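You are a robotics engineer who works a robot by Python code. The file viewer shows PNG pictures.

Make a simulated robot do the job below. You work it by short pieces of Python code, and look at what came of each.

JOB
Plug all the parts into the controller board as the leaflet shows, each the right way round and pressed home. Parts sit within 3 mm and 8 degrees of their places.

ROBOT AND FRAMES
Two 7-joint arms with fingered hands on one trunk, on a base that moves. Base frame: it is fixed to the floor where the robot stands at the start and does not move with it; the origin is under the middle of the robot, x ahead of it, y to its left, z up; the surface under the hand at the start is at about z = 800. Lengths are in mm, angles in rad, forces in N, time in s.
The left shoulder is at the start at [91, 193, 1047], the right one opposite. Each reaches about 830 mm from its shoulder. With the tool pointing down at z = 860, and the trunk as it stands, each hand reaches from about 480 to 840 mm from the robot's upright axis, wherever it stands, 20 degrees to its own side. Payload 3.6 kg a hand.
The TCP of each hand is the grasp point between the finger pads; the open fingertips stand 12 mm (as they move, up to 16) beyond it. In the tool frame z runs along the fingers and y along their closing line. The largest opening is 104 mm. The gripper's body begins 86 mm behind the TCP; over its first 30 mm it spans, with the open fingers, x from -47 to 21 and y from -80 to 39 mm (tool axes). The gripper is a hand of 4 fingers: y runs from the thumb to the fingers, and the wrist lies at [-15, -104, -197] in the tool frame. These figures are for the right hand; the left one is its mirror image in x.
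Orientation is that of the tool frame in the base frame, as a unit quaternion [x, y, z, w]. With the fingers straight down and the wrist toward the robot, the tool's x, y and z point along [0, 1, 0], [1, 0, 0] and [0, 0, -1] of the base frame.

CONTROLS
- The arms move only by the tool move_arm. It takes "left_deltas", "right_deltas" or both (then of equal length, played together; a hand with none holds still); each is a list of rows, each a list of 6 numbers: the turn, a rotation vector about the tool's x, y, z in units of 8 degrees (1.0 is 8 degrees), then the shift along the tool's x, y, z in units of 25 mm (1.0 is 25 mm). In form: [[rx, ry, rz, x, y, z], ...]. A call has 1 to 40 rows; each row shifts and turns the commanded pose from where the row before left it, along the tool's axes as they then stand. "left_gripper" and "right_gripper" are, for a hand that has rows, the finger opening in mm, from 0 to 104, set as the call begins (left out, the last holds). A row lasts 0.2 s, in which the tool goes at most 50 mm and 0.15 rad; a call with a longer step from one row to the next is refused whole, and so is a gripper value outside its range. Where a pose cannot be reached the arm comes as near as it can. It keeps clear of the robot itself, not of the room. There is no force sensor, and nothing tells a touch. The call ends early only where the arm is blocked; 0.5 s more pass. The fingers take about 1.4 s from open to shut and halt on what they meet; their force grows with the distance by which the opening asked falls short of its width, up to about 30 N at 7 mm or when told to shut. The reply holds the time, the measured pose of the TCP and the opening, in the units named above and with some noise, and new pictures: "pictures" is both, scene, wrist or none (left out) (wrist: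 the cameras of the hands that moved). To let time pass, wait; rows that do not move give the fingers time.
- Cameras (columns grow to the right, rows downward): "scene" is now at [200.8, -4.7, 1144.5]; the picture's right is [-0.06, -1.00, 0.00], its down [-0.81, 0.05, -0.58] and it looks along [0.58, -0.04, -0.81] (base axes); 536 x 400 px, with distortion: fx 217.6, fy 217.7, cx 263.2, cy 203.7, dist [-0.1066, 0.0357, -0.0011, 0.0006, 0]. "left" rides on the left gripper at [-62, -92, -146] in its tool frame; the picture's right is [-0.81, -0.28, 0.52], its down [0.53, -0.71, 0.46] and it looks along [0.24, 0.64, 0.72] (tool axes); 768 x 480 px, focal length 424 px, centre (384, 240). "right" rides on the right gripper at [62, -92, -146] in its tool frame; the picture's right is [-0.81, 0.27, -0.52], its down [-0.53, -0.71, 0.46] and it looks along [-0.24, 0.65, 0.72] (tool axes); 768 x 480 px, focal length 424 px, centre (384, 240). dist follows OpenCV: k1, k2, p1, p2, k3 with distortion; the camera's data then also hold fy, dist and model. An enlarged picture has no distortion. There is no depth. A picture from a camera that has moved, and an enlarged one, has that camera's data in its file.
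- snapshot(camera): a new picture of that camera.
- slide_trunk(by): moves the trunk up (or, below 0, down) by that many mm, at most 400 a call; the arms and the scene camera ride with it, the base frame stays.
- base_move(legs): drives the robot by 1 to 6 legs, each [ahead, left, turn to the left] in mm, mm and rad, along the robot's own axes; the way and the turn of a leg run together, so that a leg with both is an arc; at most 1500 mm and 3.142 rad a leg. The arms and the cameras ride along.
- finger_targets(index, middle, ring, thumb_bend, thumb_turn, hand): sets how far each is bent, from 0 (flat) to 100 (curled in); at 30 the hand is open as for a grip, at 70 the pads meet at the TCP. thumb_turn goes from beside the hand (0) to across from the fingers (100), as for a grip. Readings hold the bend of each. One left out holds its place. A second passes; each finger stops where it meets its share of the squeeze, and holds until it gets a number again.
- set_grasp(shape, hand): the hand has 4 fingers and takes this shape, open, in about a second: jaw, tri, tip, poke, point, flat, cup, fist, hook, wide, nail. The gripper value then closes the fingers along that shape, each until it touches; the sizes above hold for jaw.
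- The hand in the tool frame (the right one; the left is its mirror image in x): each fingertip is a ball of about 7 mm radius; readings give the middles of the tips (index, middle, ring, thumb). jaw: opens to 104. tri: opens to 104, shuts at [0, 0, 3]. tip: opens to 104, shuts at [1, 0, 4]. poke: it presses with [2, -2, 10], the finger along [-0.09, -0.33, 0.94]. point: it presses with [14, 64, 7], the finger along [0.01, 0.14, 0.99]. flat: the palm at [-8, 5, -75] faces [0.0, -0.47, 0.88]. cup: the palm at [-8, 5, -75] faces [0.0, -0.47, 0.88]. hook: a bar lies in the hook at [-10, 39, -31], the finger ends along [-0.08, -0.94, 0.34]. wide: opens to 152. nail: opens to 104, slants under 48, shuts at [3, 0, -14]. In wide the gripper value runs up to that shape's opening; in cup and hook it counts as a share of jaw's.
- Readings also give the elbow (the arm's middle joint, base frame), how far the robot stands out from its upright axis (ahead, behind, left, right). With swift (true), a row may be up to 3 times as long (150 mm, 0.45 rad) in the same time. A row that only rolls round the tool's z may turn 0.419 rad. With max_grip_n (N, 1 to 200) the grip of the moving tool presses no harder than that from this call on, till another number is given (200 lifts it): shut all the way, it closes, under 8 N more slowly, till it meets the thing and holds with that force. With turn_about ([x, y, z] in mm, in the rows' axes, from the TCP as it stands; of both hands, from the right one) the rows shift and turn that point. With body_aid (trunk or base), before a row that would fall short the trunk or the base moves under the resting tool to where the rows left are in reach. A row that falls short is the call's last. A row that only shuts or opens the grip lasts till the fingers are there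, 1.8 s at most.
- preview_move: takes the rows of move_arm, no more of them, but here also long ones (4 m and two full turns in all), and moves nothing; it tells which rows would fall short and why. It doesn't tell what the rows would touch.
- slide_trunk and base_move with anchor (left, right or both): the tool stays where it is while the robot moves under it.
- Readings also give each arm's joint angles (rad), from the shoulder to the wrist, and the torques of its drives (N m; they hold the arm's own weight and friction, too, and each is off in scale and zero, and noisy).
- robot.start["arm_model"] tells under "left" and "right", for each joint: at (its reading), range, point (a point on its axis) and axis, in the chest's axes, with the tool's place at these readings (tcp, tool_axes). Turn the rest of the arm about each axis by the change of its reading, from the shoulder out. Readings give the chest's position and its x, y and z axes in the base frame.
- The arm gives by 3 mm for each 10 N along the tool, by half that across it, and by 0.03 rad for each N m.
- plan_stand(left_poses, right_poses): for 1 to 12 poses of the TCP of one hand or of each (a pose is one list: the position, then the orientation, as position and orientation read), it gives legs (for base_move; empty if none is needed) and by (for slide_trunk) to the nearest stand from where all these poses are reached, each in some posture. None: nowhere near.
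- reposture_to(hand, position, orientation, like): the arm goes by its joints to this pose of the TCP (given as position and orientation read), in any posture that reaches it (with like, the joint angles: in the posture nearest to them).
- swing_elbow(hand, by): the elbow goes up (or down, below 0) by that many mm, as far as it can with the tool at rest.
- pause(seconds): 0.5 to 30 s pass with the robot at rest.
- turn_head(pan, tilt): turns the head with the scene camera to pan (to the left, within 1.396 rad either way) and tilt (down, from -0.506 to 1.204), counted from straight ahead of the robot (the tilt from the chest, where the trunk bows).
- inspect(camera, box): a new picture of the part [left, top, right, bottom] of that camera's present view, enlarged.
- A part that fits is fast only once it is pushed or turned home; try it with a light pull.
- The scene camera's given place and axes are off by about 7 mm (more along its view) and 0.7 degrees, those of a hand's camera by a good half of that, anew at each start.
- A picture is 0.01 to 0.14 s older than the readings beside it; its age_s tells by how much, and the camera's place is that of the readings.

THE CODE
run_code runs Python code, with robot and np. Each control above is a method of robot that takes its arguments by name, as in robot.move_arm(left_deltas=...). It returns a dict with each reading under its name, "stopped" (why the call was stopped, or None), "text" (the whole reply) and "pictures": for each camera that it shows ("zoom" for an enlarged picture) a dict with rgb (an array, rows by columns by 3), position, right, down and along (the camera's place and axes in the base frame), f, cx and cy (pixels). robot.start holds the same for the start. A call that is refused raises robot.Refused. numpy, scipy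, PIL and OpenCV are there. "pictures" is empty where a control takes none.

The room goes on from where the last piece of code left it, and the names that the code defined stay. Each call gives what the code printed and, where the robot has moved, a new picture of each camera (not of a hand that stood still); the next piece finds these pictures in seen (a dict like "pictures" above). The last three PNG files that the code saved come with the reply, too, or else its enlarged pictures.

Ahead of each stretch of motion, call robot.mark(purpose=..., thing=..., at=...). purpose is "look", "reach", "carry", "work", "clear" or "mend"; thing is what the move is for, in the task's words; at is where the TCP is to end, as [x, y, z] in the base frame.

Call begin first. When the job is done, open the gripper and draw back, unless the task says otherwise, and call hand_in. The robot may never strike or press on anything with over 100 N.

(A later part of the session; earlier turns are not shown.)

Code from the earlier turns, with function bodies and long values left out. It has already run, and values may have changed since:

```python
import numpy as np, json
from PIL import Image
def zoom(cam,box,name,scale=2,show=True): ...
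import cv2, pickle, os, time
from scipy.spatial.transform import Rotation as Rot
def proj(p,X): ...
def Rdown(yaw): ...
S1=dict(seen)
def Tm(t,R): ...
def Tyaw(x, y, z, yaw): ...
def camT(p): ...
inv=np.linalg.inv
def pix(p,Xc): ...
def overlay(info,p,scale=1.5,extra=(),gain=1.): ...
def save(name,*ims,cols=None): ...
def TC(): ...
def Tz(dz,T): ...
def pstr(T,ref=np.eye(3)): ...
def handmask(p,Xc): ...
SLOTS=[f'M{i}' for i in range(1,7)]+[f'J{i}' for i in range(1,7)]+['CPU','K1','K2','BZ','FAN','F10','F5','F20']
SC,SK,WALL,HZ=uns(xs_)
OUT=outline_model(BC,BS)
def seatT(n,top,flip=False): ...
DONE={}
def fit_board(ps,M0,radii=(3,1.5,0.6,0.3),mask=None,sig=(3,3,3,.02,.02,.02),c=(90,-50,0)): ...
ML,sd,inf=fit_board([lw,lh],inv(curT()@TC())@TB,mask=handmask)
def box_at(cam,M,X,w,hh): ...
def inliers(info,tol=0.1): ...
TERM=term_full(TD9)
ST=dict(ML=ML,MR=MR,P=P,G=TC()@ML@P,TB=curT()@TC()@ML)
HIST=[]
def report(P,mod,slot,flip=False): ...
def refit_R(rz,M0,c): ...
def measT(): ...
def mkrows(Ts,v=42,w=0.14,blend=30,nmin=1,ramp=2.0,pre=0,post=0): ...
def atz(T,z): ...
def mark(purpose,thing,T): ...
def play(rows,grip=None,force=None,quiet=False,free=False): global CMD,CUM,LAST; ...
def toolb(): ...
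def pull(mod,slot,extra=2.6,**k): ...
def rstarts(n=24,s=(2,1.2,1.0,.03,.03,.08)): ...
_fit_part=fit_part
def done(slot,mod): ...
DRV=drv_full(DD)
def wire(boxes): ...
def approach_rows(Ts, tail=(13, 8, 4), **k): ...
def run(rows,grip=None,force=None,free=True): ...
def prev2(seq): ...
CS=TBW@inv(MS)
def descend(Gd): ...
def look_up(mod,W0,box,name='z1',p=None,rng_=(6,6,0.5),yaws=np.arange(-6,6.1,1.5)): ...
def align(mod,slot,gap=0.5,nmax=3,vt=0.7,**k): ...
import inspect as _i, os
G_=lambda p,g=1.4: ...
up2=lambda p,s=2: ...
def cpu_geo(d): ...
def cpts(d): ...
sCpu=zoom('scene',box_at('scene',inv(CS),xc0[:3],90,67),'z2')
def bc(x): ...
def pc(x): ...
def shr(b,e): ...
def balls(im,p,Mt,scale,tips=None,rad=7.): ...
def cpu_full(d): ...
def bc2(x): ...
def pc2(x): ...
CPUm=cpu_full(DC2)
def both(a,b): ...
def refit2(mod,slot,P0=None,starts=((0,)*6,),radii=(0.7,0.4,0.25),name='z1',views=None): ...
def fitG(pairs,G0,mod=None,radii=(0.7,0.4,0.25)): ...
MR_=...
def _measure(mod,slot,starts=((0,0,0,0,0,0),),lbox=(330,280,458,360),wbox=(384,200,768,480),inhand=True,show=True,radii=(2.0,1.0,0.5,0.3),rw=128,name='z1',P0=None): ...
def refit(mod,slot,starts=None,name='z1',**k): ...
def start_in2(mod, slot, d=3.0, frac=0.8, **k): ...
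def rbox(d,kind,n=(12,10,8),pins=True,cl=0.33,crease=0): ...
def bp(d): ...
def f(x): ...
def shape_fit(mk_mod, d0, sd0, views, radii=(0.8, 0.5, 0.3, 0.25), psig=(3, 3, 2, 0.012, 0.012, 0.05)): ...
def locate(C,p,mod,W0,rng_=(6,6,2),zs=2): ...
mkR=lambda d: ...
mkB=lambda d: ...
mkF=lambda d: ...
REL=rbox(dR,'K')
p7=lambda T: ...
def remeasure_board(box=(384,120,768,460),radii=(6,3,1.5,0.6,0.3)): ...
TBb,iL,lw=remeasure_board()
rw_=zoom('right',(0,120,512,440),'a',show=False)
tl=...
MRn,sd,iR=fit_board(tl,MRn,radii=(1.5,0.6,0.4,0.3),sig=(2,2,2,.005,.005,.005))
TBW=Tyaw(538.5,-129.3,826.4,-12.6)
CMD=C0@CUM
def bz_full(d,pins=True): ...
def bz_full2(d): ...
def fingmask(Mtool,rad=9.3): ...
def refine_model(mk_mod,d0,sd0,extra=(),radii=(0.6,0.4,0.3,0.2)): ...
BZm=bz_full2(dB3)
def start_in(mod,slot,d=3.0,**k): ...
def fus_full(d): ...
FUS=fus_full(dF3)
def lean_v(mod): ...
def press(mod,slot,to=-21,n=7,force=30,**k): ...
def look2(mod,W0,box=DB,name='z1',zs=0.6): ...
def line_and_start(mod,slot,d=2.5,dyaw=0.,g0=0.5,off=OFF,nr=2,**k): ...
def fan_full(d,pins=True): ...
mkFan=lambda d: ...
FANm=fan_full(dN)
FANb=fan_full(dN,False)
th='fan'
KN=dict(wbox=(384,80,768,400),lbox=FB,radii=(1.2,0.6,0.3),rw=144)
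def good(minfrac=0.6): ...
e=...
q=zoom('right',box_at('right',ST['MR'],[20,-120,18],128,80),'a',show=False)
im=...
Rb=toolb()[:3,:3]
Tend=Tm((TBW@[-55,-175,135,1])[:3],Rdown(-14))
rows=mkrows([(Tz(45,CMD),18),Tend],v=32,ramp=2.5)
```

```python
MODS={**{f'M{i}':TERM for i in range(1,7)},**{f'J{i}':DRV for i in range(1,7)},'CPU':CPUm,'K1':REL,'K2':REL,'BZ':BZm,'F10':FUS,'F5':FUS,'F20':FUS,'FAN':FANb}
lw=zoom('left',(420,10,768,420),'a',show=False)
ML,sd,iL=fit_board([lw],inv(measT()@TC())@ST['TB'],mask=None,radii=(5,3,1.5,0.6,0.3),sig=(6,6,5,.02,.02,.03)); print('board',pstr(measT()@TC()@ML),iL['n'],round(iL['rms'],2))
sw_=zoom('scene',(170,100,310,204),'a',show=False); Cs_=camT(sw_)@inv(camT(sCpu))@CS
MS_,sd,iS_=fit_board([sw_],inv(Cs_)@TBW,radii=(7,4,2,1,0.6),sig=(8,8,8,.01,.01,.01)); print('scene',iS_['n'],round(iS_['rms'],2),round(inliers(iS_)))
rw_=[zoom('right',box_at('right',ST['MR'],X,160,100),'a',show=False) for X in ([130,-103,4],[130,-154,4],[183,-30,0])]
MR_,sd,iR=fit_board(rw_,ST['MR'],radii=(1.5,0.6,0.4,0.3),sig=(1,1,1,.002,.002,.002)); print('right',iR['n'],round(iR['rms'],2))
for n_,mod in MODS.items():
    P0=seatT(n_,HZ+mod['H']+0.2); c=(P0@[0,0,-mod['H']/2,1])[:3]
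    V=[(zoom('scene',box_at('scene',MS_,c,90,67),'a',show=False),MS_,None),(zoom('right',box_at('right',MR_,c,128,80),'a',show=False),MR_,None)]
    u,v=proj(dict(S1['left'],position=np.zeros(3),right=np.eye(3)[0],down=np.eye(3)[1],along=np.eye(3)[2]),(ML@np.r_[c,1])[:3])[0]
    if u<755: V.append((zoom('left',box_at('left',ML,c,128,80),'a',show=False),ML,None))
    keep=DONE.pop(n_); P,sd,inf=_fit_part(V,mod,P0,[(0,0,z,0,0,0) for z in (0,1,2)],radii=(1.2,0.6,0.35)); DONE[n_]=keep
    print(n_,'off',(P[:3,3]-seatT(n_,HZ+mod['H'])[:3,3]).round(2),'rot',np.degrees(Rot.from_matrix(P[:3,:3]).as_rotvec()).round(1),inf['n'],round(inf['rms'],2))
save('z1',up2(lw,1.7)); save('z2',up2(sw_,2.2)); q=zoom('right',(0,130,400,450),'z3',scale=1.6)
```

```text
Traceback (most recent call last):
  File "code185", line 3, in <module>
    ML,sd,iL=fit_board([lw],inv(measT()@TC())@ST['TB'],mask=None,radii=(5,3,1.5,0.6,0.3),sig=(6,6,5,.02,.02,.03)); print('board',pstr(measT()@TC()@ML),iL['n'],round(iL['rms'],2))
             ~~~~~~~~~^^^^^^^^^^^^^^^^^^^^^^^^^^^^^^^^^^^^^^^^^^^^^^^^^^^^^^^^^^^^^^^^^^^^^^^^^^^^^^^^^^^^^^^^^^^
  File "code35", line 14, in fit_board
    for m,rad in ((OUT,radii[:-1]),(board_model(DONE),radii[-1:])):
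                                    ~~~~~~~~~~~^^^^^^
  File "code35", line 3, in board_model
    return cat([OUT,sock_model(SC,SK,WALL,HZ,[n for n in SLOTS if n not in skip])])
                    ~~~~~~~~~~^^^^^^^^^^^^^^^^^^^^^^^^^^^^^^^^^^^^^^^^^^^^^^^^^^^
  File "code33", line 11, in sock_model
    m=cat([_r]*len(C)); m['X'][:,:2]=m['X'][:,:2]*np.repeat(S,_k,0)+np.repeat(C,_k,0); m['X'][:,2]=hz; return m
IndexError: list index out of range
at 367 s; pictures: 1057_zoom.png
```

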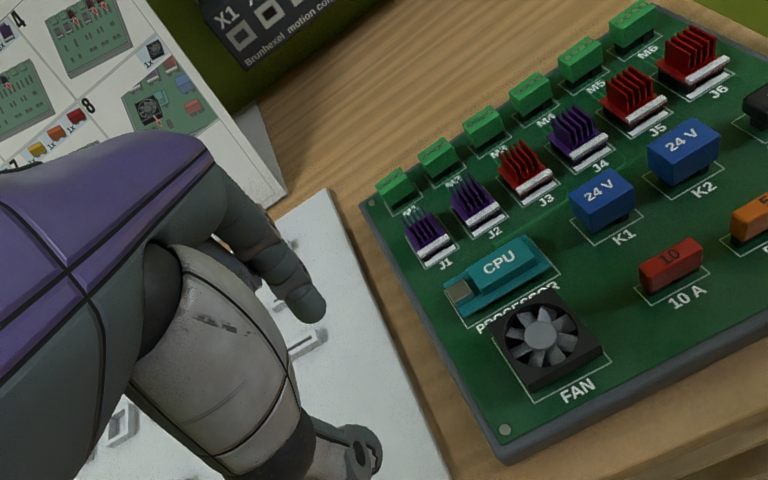

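```python
def board_model(skip=()): return OUT
ML,sd,iL=fit_board([lw],inv(measT()@TC())@ST['TB'],mask=None,radii=(5,3,1.5,0.6,0.4),sig=(6,6,5,.02,.02,.03)); print('board',pstr(measT()@TC()@ML),iL['n'],round(iL['rms'],2),round(inliers(iL)))
sw_=zoom('scene',(170,100,310,204),'a',show=False); Cs_=camT(sw_)@inv(camT(sCpu))@CS
MS_,sd,iS_=fit_board([sw_],inv(Cs_)@TBW,radii=(7,4,2,1,0.6),sig=(8,8,8,.01,.01,.01)); print('scene',iS_['n'],round(iS_['rms'],2),round(inliers(iS_)))
rw_=[zoom('right',box_at('right',ST['MR'],X,160,100),'a',show=False) for X in ([130,-103,4],[130,-154,4],[183,-30,0])]
MR_,sd,iR=fit_board(rw_,ST['MR'],radii=(1.5,0.6,0.4,0.3),sig=(1,1,1,.002,.002,.002)); print('right',iR['n'],round(iR['rms'],2),round(inliers(iR)))
for n_,mod in MODS.items():
    P0=seatT(n_,HZ+mod['H']+0.2); c=(P0@[0,0,-mod['H']/2,1])[:3]
    V=[(zoom('scene',box_at('scene',MS_,c,90,67),'a',show=False),MS_,None),(zoom('right',box_at('right',MR_,c,128,80),'a',show=False),MR_,None)]
    u,v=proj(dict(S1['left'],position=np.zeros(3),right=np.eye(3)[0],down=np.eye(3)[1],along=np.eye(3)[2]),(ML@np.r_[c,1])[:3])[0]
    if u<755: V.append((zoom('left',box_at('left',ML,c,128,80),'a',show=False),ML,None))
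    keep=DONE.pop(n_); P,sd,inf=_fit_part(V,mod,P0,[(0,0,z,0,0,0) for z in (0,1,2)],radii=(1.2,0.6,0.35)); DONE[n_]=keep
    print(n_,'off',(P[:3,3]-seatT(n_,HZ+mod['H'])[:3,3]).round(2),'rot',np.degrees(Rot.from_matrix(P[:3,:3]).as_rotvec()).round(1),inf['n'],round(inf['rms'],2))
q1=zoom('left',(420,10,768,300),'a',show=False); q3=zoom('right',(0,130,400,450),'a',show=False)
save('z1',up2(q1,1.7)); save('z2',up2(sw_,2.2)); save('z3',up2(q3,1.6))
```

```text
board [ 537.66 -127.82  827.84] rot [   0.08    0.17 -102.53] [170] 0.3 166
scene [217] 0.56 208
right [75, 68, 68] 0.2 210
M1 off [-0.1  -0.09  0.18] rot [ 0.9 -0.2  0.9] [89, 88, 106] 1.01
M2 off [-0.16 -0.06  0.19] rot [0.6 0.  1.4] [89, 90, 106] 0.86
M3 off [-0.13 -0.22  0.21] rot [ 0.6  0.2 -1.1] [89, 92, 106] 0.76
M4 off [-0.14  0.02  0.17] rot [0.3 0.  0.7] [105, 91, 106] 0.72
M5 off [-0.08  0.1   0.19] rot [0.1 0.1 1.1] [106, 95, 104] 0.72
M6 off [-0.11  0.15  0.13] rot [0.2 0.1 1.3] [105, 97, 106] 0.69
J1 off [-0.06  0.29  0.18] rot [-0.4 -0.1  0. ] [96, 68, 107] 0.77
J2 off [-0.08  0.15  0.19] rot [-0.2 -0.1  0.5] [105, 71, 116] 0.58
J3 off [-0.09  0.04  0.19] rot [-0.1 -0.1 -0.9] [106, 71, 104] 0.63
J4 off [-0.09  0.07  0.2 ] rot [-0.1  0.  -0.4] [114, 73, 94] 0.67
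J5 off [-0.08  0.22  0.2 ] rot [-0.1  0.  -0.5] [109, 73, 94] 0.57
J6 off [0.62 0.05 0.53] rot [ 0.   1.9 -1.2] [103, 88, 92] 0.52
CPU off [0.15 0.12 0.32] rot [ 0.   0.1 -0.2] [110, 81, 97] 0.98
K1 off [0.03 0.23 0.12] rot [0.2 0.5 0.3] [60, 46, 60] 0.85
K2 off [-0.02 -0.14  0.21] rot [-0.   0.1  0.9] [60, 60, 60] 0.82
BZ off [-0.65 -0.21  0.42] rot [ 0.3 -1.7 -0.6] [54, 51] 0.5
F10 off [-0.4  -0.04  0.45] rot [-0.1 -0.3  0. ] [56, 41, 56] 0.99
F5 off [-0.01 -0.01  0.48] rot [ 0.4 -0.4 -0.2] [56, 43] 0.87
F20 off [-0.03 -0.02  0.41] rot [ 0.3 -0.  -0.2] [56, 56] 0.88
FAN off [0.   0.03 0.27] rot [0.1 0.1 0.8] [138, 104, 124] 1.01
at 367 s; pictures: z1.png, z2.png, z3.png
```

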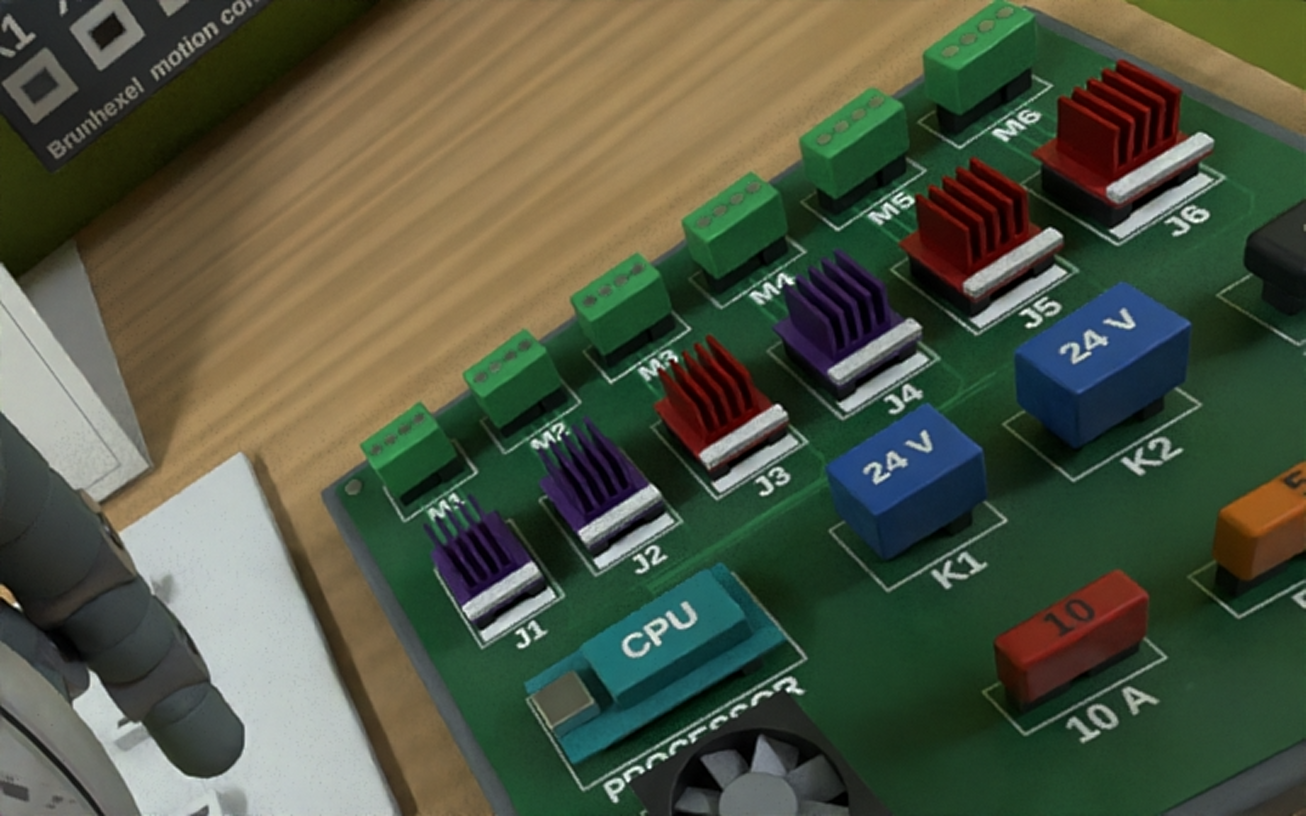

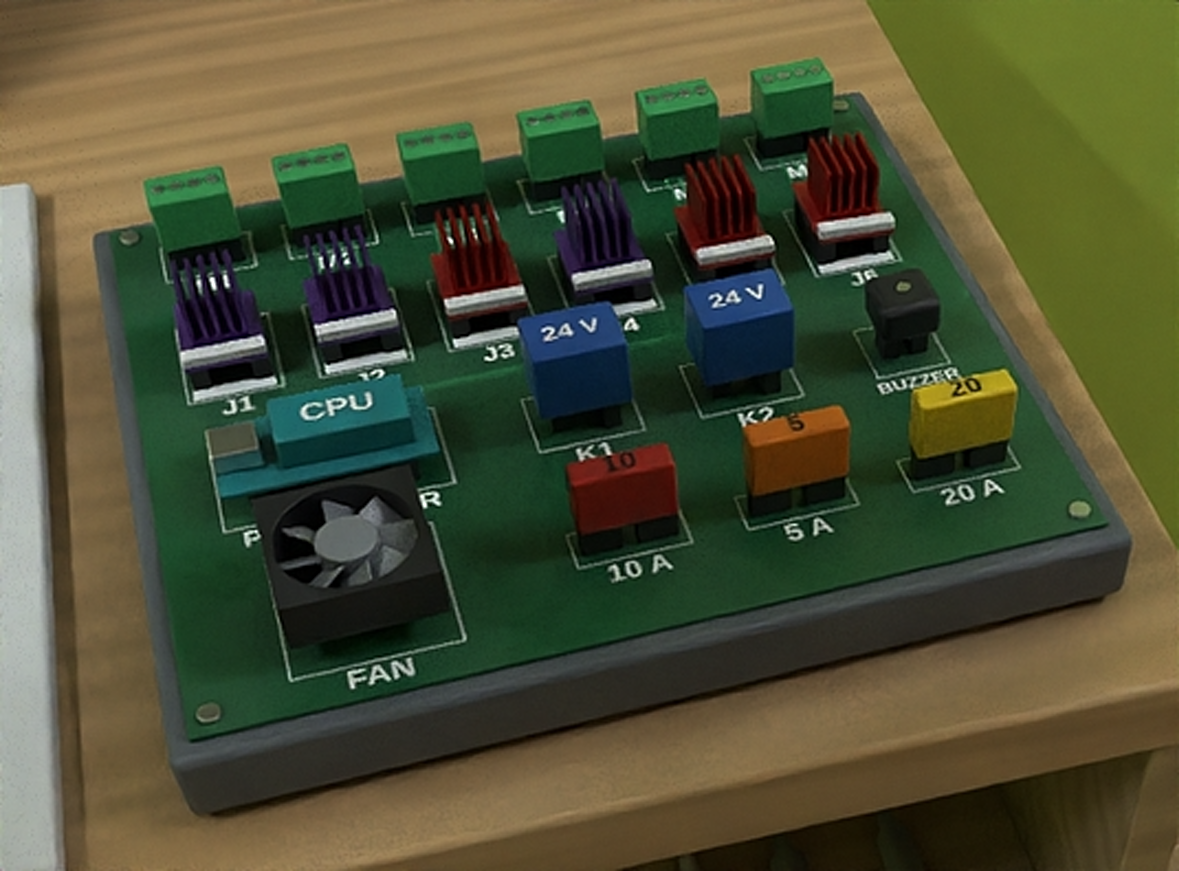

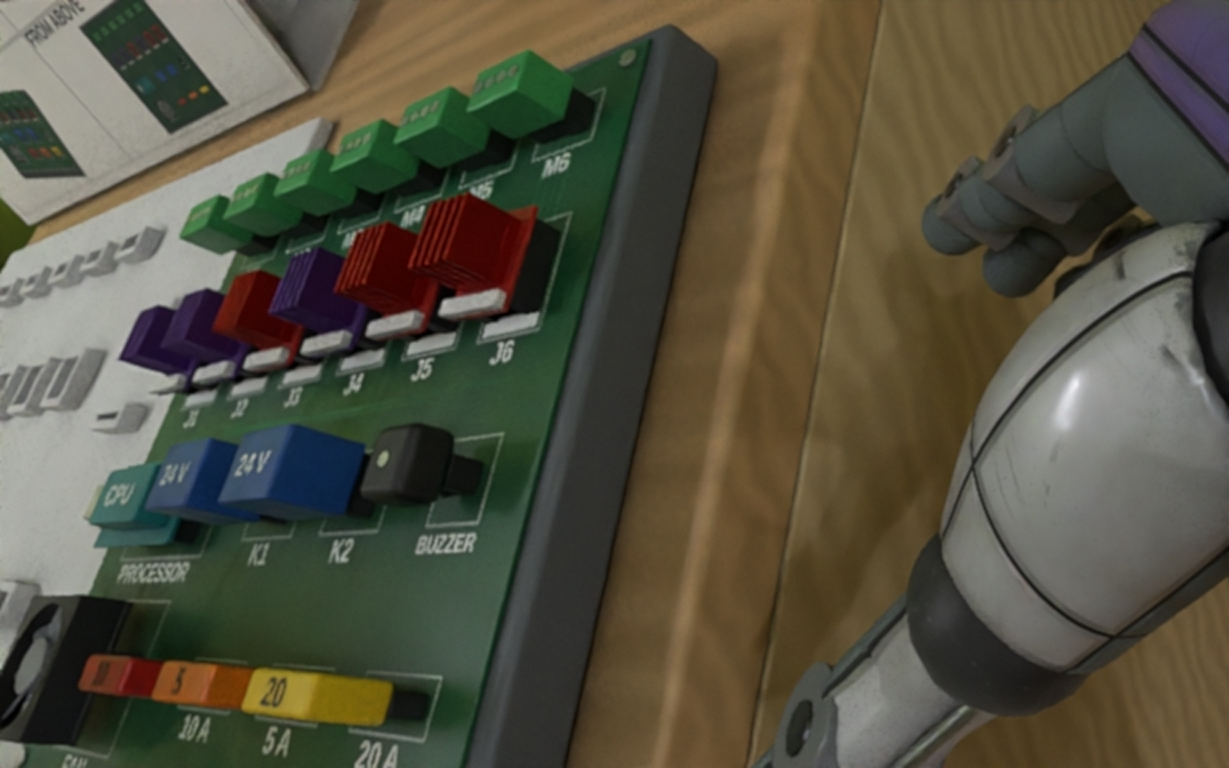

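```python
ims=[]
for n_ in ('J6','J5','BZ'):
    mod=MODS[n_]; P0=seatT(n_,HZ+mod['H']+0.2); c=(P0@[0,0,-mod['H']/2-3,1])[:3]
    V=[(zoom('scene',box_at('scene',MS_,c,48,36),'a',show=False),MS_,None),(zoom('right',box_at('right',MR_,c,128,80),'a',show=False),MR_,None)]
    if n_!='BZ': V.append((zoom('left',box_at('left',ML,c,128,80),'a',show=False),ML,None))
    keep=DONE.pop(n_); P,sd,inf=_fit_part(V,mod,P0,rstarts(6,(.5,.3,.5,.01,.03,.02)),radii=(1.0,0.5,0.3)); DONE[n_]=keep
    print(n_,'off',(P[:3,3]-seatT(n_,HZ+mod['H'])[:3,3]).round(2),inf['scores'],round(inf['rms'],2)); report(P,mod,n_)
    ims+=[cv2.resize(overlay(inf,V[i][0],1.5,gain=1.6),(760,520)) for i in (0,-1)]
save('z1',*ims,cols=2)
for h_ in HIST:
    if h_['slot']=='J6': report(h_['P'],DRV,'J6')
```

```text
J6 off [0.63 0.05 0.54] [np.float64(240.4), np.float64(239.5), np.float64(239.4), np.float64(239.3), np.float64(238.6), np.float64(126.8), np.float64(103.3)] 0.5
 pin tips vs slots [[-0.2, 0.25, -7.18], [-0.21, -0.12, -7.73]] rot [-0.    1.84 -1.25]
J5 off [-0.06  0.23  0.21] [np.float64(221.3), np.float64(217.1), np.float64(217.0), np.float64(217.0), np.float64(216.8), np.float64(185.3), np.float64(115.6)] 0.69
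 pin tips vs slots [[-0.06, 0.28, -7.8], [-0.06, 0.13, -7.8]] rot [-0.07  0.   -0.51]
BZ off [-0.65 -0.22  0.42] [np.float64(87.2), np.float64(87.2), np.float64(87.2), np.float64(87.1), np.float64(87.1), np.float64(87.1), np.float64(87.1)] 0.48
 pin tips vs slots [[-0.03, -0.04, -7.66], [-0.03, -0.15, -7.41]] rot [ 0.37 -1.8  -0.82]
 pin tips vs slots [[0.4, 1.94, 2.59], [0.4, 2.04, 2.91]] rot [ 0.42 -1.09  0.37]
 pin tips vs slots [[0.06, -0.38, 0.77], [0.06, -0.26, 0.59]] rot [-0.17  0.6   0.39]
 pin tips vs slots [[0.05, 0.11, -1.22], [0.05, 0.43, -0.85]] rot [-0.19 -1.25  1.07]
 pin tips vs slots [[0.05, -0.13, -7.88], [0.04, 0.31, -7.82]] rot [ 0.13 -0.22  1.48]
 pin tips vs slots [[0.04, -0.11, -7.89], [0.03, 0.31, -7.79]] rot [ 0.14 -0.32  1.45]
at 367 s; pictures: z1.png
```

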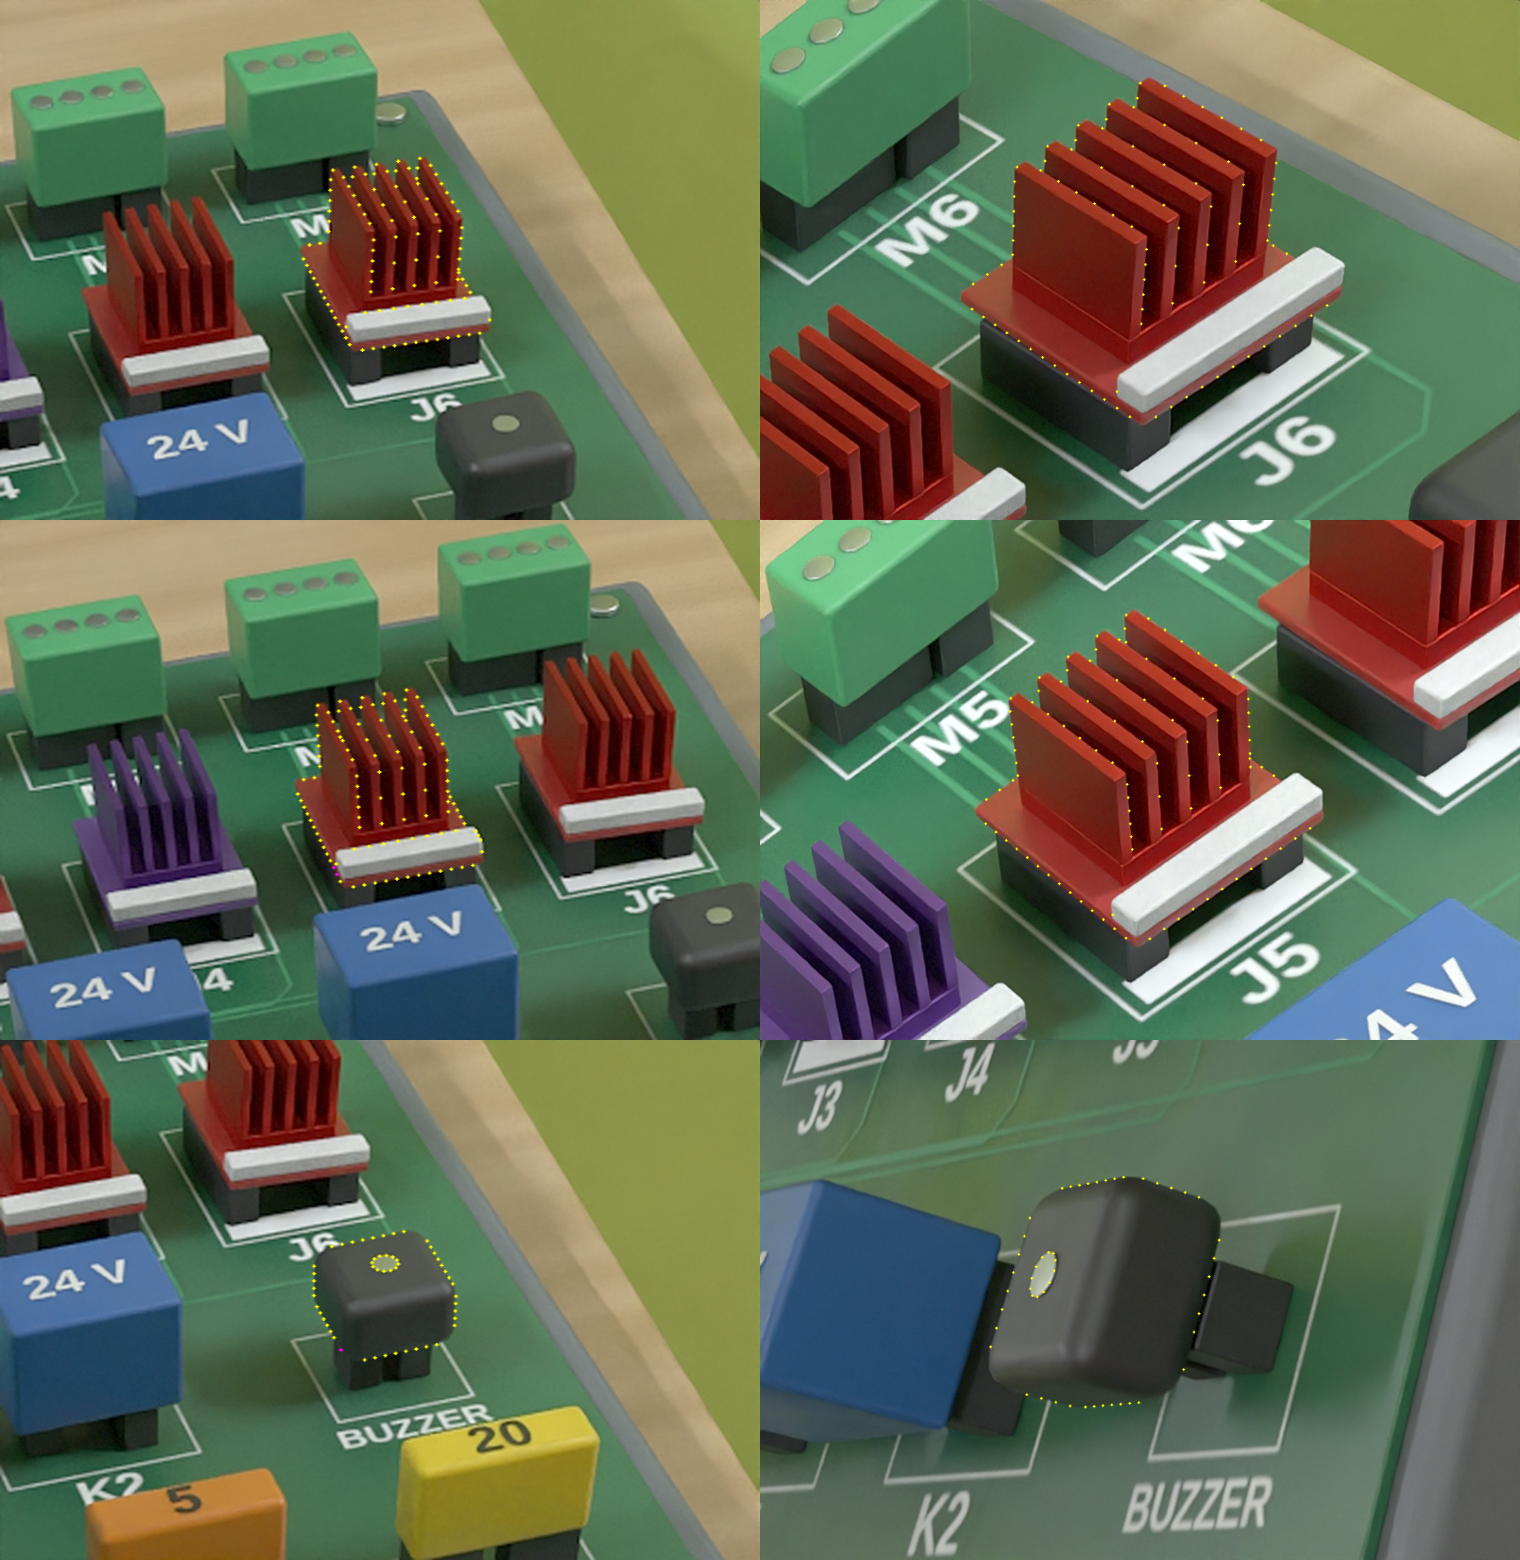

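```python
last={}
for h_ in HIST: last[h_['slot']]=h_['P']
for n_,P in last.items(): print(n_,(P[:3,3]-seatT(n_,HZ+MODS[n_]['H'])[:3,3]).round(2),np.degrees(Rot.from_matrix(P[:3,:3]).as_rotvec()).round(1))
import glob
fs=sorted(glob.glob('pics/*.json'),key=lambda s:int(os.path.basename(s).split('_')[0])); print(len(fs),open(fs[-3]).read())
def loadp(f):
    d=json.load(open(f)); d['rgb']=np.array(Image.open(f[:-5]+'.png').convert('RGB')); return d
```

```text
M1 [ 0.04 -0.1   0.56] [-0.1 -0.7  1.6]
M2 [-0.06  0.22  0.18] [-0.2 -0.1  1.5]
M3 [0.06 0.18 0.19] [-0.7  0.1 -1.2]
M4 [-0.02  0.43  0.16] [-1.   0.1  0.6]
M5 [0.01 0.48 0.19] [-1.   0.   1.6]
M6 [-0.15  0.45  0.04] [-0.5 -0.3  0.9]
J1 [0.03 0.29 0.19] [-0.1 -0.2 -0. ]
J2 [0.02 0.18 0.17] [-0.  -0.1  0.5]
J4 [-0.02  0.04  0.2 ] [-0.  -0.1 -0.4]
J3 [-0.03  0.06  0.18] [-0.1  0.  -1. ]
J5 [0.06 0.22 0.22] [-0.1  0.  -0.5]
J6 [-0.11  0.03  0.17] [ 0.1 -0.3  1.4]
CPU [0.13 0.17 0.24] [-0.3  0.1 -0. ]
K1 [0.06 0.41 0.27] [-0.4 -0.3 -0.2]
K2 [ 0.06 -0.1   0.25] [-0.2 -0.3  0.8]
BZ [-0.15  0.35  0.23] [-0.5 -0.2 -2.5]
F10 [-0.18  0.43  0.36] [-1.  -0.2  0. ]
F5 [0.07 0.25 0.4 ] [-0.6 -0.2  0. ]
F20 [ 0.02 -0.09  0.3 ] [ 0.3 -0.1 -0.2]
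FAN [0.14 0.09 0.31] [-0.1  0.2  0.9]
1275 {"position": [274.5, -76.3, 1108.8], "right": [-0.4593, -0.7243, -0.5143], "down": [-0.5658, 0.6849, -0.4593], "along": [0.6849, 0.0801, -0.7242], "f": 2542.7, "cx": -1218.0, "cy": 1128.0, "age_s": 0.042}
at 367 s; pictures: none, as the robot has not moved
```

```python
def chk(n_,V,sig=(1,1,0.5,.05,.05,.1)):
    mod=MODS[n_]; keep=dict(DONE); 
    for k_ in list(DONE):
        if k_==n_ or k_ in later: DONE.pop(k_)
    try: P,sd,inf=_fit_part(V,mod,seatT(n_,HZ+mod['H']+0.2),[(0,0,0,0,a,b) for a in (-.02,.02) for b in (-.03,.03)],radii=(1.0,0.5,0.3),sig=sig)
    finally: DONE.clear(); DONE.update(keep)
    print(n_,'off',(P[:3,3]-seatT(n_,HZ+mod['H'])[:3,3]).round(2),'rot',np.degrees(Rot.from_matrix(P[:3,:3]).as_rotvec()).round(1),'sd',np.degrees(sd[3:]).round(2),inf['n'],round(inf['rms'],2)); return inf
later=['K1','K2','BZ','F10','F5','F20','FAN']
print('t=250'); i1=chk('J6',[(tl[3],MRn,None)])
rows_=[]
for h_ in HIST:
    if h_['slot'] in ('CPU','K1','K2','BZ','F10','F5','F20','FAN') and (not rows_ or rows_[-1]['slot']!=h_['slot']): rows_.append(h_)
J=[(f,json.load(open(f))) for f in fs if 'zoom' in f and int(os.path.basename(f).split('_')[0])>700]
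for h_ in rows_:
    c=h_['cam'][:3,3]; cand=[f for f,d in J if np.linalg.norm(np.array(d['position'])-c)<1.5 and d['f']<1000]
    if not cand: continue
    p=loadp(cand[0]); print(h_['slot'],cand[0])
    later=SLOTS[SLOTS.index('CPU'):]; 
    for n_ in ('J6','BZ'):
        if n_=='BZ' and h_['slot'] in ('CPU','K1','K2','BZ'): continue
        uv=pix(p,(h_['ML']@np.r_[SC[SLOTS.index(n_)],18,1])[None,:3])[0]
        if 30<uv[0]<740 and 30<uv[1]<450: chk(n_,[(p,h_['ML'],handmask)])
```

```text
t=250
J6 off [ 0.94 -0.12  0.77] rot [-0.1  1.1 -1.7] sd [0.09 0.12 0.13] [94] 0.36
K1 pics/746_zoom.json
J6 off [ 0.38 -0.01  0.49] rot [ 0.3  0.7 -1.5] sd [0.49 0.19 0.17] [106] 0.49
K2 pics/787_zoom.json
J6 off [ 0.77 -0.54  1.1 ] rot [ 0.   2.  -1.4] sd [0.33 0.19 0.18] [111] 0.62
BZ pics/834_zoom.json
J6 off [0.61 0.07 0.23] rot [ 0.4  1.6 -1.5] sd [0.48 0.27 0.23] [80] 0.64
F10 pics/876_zoom.json
J6 off [ 0.78 -0.18  0.64] rot [-0.1  1.9 -1.4] sd [0.44 0.21 0.19] [115] 0.59
BZ off [-0.12  0.64 -0.24] rot [-1.1 -0.7 -2.7] sd [0.74 0.58 0.47] [54] 0.5
F5 pics/908_zoom.json
J6 off [ 0.7  -0.57  1.02] rot [ 0.5  1.8 -1.7] sd [0.28 0.2  0.21] [109] 0.55
BZ off [-0.1   0.08  0.17] rot [-1.4  0.8 -0.8] sd [0.75 0.86 0.61] [54] 0.55
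F20 pics/984_zoom.json
J6 off [ 0.67 -0.17  0.68] rot [ 0.1  1.7 -1.4] sd [0.46 0.25 0.25] [111] 0.61
BZ off [-0.39 -0.09  0.18] rot [-1.1 -0.9  0.6] sd [0.87 0.84 1.06] [42] 0.59
FAN pics/1027_zoom.json
at 367 s; pictures: none, as the robot has not moved
```

```python
hJ=[h for h in HIST if h['slot']=='J6'][-1]; c=hJ['cam'][:3,3]
cand=[(f,json.load(open(f))) for f in fs if 'left' in f]
cand=[(f,d) for f,d in cand if np.linalg.norm(np.array(d['position'])-c)<4]; print([(f,d['position']) for f,d in cand][-4:])
pa,pb=loadp(cand[-2][0]),loadp(cand[-1][0])
crop=lambda p:cv2.resize(G_(p,1.5)[260:380,320:490],None,fx=5,fy=5,interpolation=cv2.INTER_CUBIC)
save('z1',crop(pa),crop(pb))
hB=[h for h in HIST if h['slot']=='BZ'][-1]; q0,M0_,_=hB['V'][1]
c=np.r_[SC[SLOTS.index('BZ')],12]; q1=zoom('right',box_at('right',MR_,c,128,80),'a',show=False); M1_,iR=refit_R(q1,MR_,np.r_[c[:2],0])
ims=[]
for q,M in ((q0,M0_),(q1,M1_)):
    Pq=hB['P']; t=np.linspace(0,2*np.pi,25); dsc=[np.stack([1.94*np.cos(t),1.94*np.sin(t),0*t+.33],1)]
    ims.append(overlay(dict(items=[],ms=[]),q,2.4,gain=1.7,extra=[(M@Pq,dsc+wire(BZm['solid']),(255,255,0))])[150:950,300:1400])
save('z2',*ims,cols=1)
```

```text
[('pics/641_left.json', [347.7, -341.9, 994.2]), ('pics/645_left.json', [347.7, -341.9, 994.2]), ('pics/653_left.json', [347.7, -341.9, 994.2]), ('pics/654_left.json', [348.6, -341.4, 996.6])]
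at 367 s; pictures: z1.png, z2.png
```

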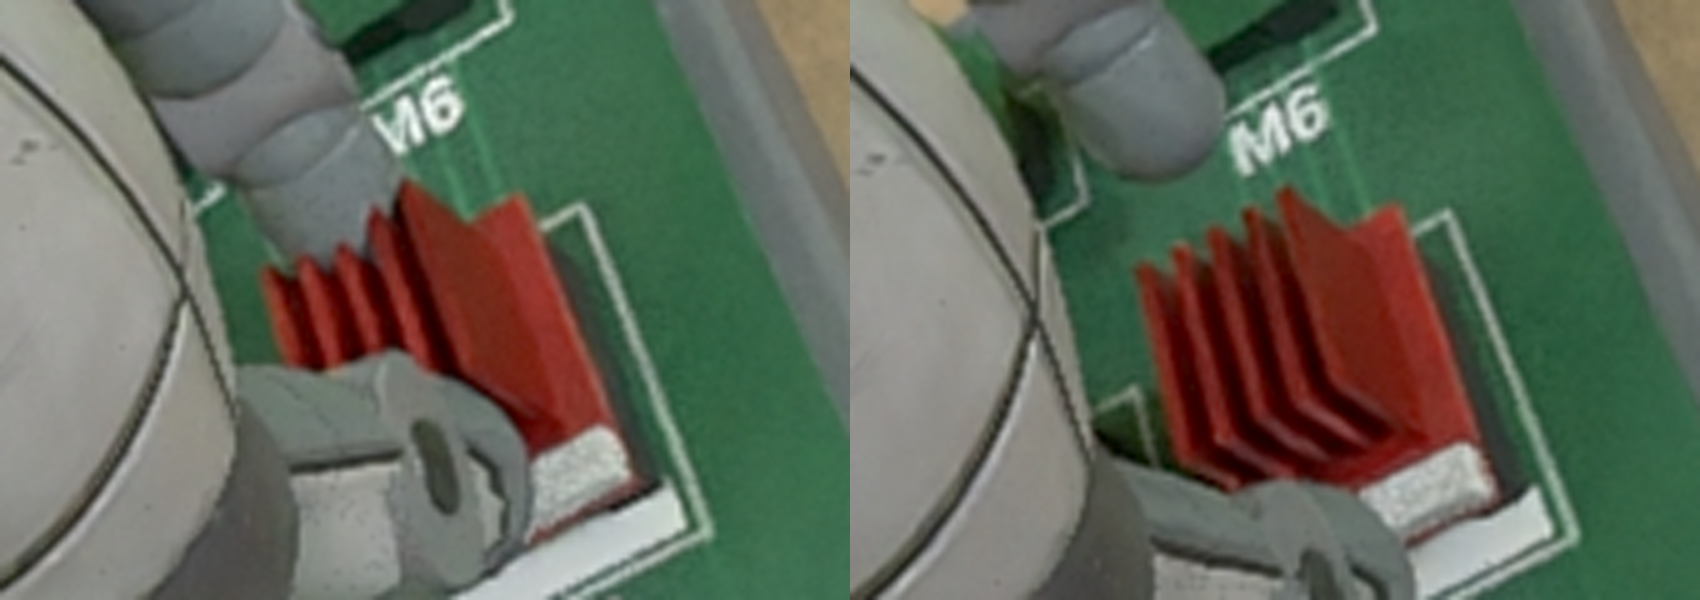

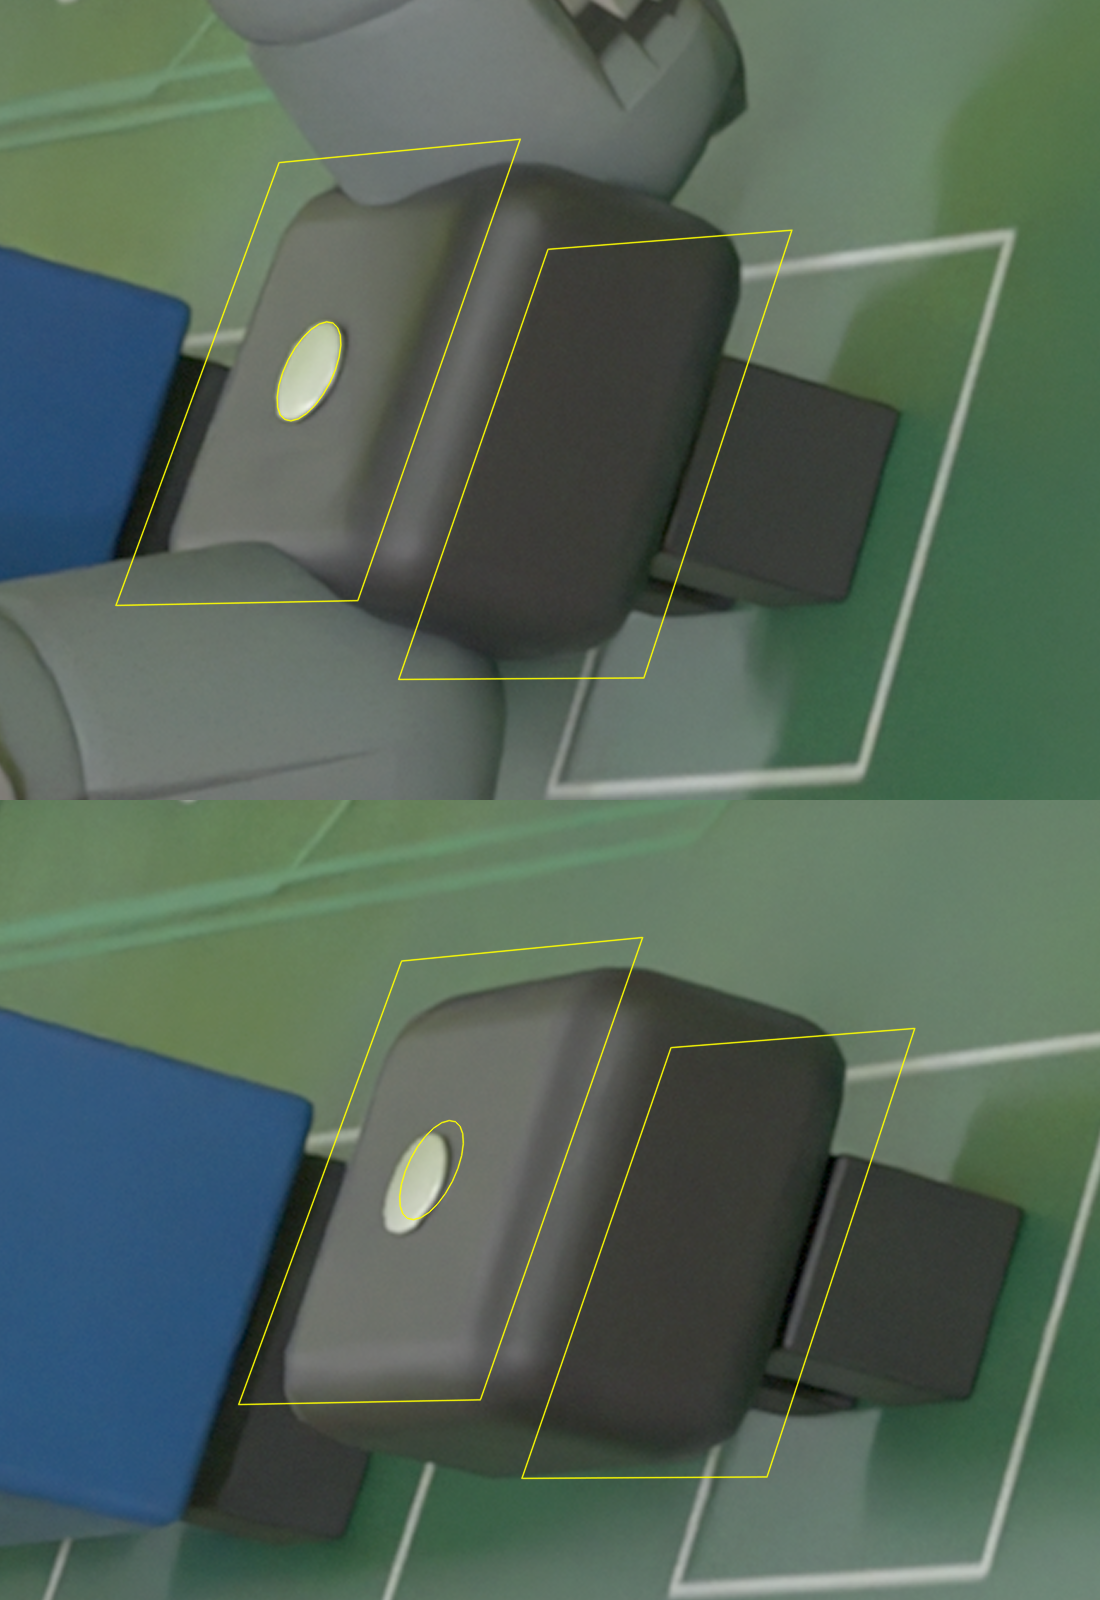

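```python
TBW=Tyaw(538.4,-129.2,826.5,-12.58)
PJ=np.r_[SC[SLOTS.index('J6')]+[-1.5,0.6],HZ+DRV['H']+0.5]
robot.mark(purpose='mend',thing='third red driver in J6 (press flat again)',at=((TBW@np.r_[PJ,1])[:3]+[0,0,10]).round(1).tolist())
r=robot.set_grasp(shape='poke',hand='left'); LAST=r; print(r['left_fingertips'],r['left_gripper_width'],r['left_position'])
tipP=np.array(r['left_fingertips'][0]); print(tipP)
```

```text
[[-1.7, 6.4, 4.0], [9.1, -2.9, -42.3], [24.8, -7.3, -52.3], [-10.4, 2.1, -39.5]] 0.0 [380.0, -38.2, 963.4]
[-1.7  6.4  4. ]
at 369 s; pictures: scene, left
```

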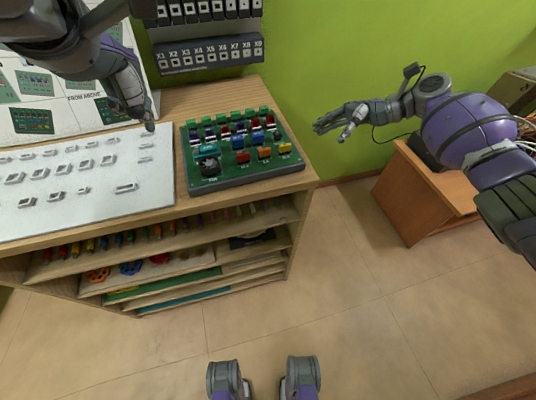

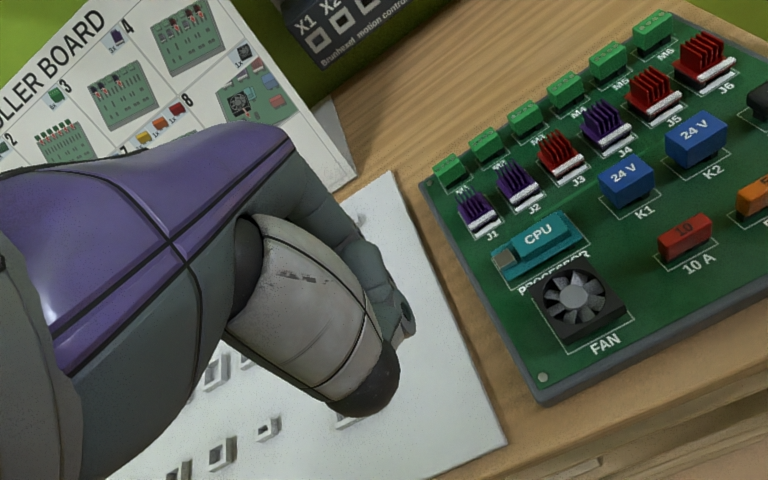

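```python
Rp=Rdown(-12.6)
def poke_T(Pb,gap,tip=np.array([-1.7,4.0,11.3])): return Tm((TBW@np.r_[Pb,1])[:3]+[0,0,gap]-Rp@tip,Rp)
Th=poke_T(PJ,6); mark('mend','third red driver in J6 (press flat again)',Th)
run(approach_rows([(atz(Th,905),25),Th],tail=(8,6),v=40))
q=zoom('right',box_at('right',MR_,PJ+[0,0,6],160,100),'a',show=False); Mq,iR=refit_R(q,MR_,np.r_[PJ[:2],0])
ax_=[[[PJ[0],PJ[1]+v,PJ[2]+z] for z in (0,12)] for v in (-5,0,5)]+[[[PJ[0],PJ[1]+v,PJ[2]+z] for v in (-10,10)] for z in (0,6)]
save('z1',overlay(dict(items=[],ms=[]),q,1.7,gain=1.6,extra=[(Mq,ax_,(255,255,0))]))
s_=zoom('scene',box_at('scene',MS_,PJ+[0,0,5],60,45),'z2')
lw=zoom('left',(400,140,656,420),'a',show=False); MLp,sd,iL=fit_board([lw],inv(measT()@TC())@TBW,radii=(4,2,1,0.5,0.4),sig=(3,3,3,.005,.005,.005)); print(iL['n'],round(iL['rms'],2),'ball in board',(inv(TC()@MLp)@np.r_[LAST['left_fingertips'][0],1])[:3].round(1),'aim',PJ.round(1),'by readings',(inv(TBW)@measT()@np.r_[LAST['left_fingertips'][0],1])[:3].round(1))
```

```text
t 371.9 rows 12 stop None pos [ 450.  -294.   869.3] act-cmd [ 1.7 -0.2 -0.9] [ 0.12 -0.02 -0.09] w 0.0 tips [-2.5, -0.4, 2.9] [-5.9, -3.6, -41.1] tq [17.69, 0.67, 5.97]
[40] 0.14 ball in board [181.3 -51.3  39.5] aim [182.  -48.1  26.4] by readings [182.6 -50.8  39.9]
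at 372 s; pictures: scene, left, z1.png, z2.png
```

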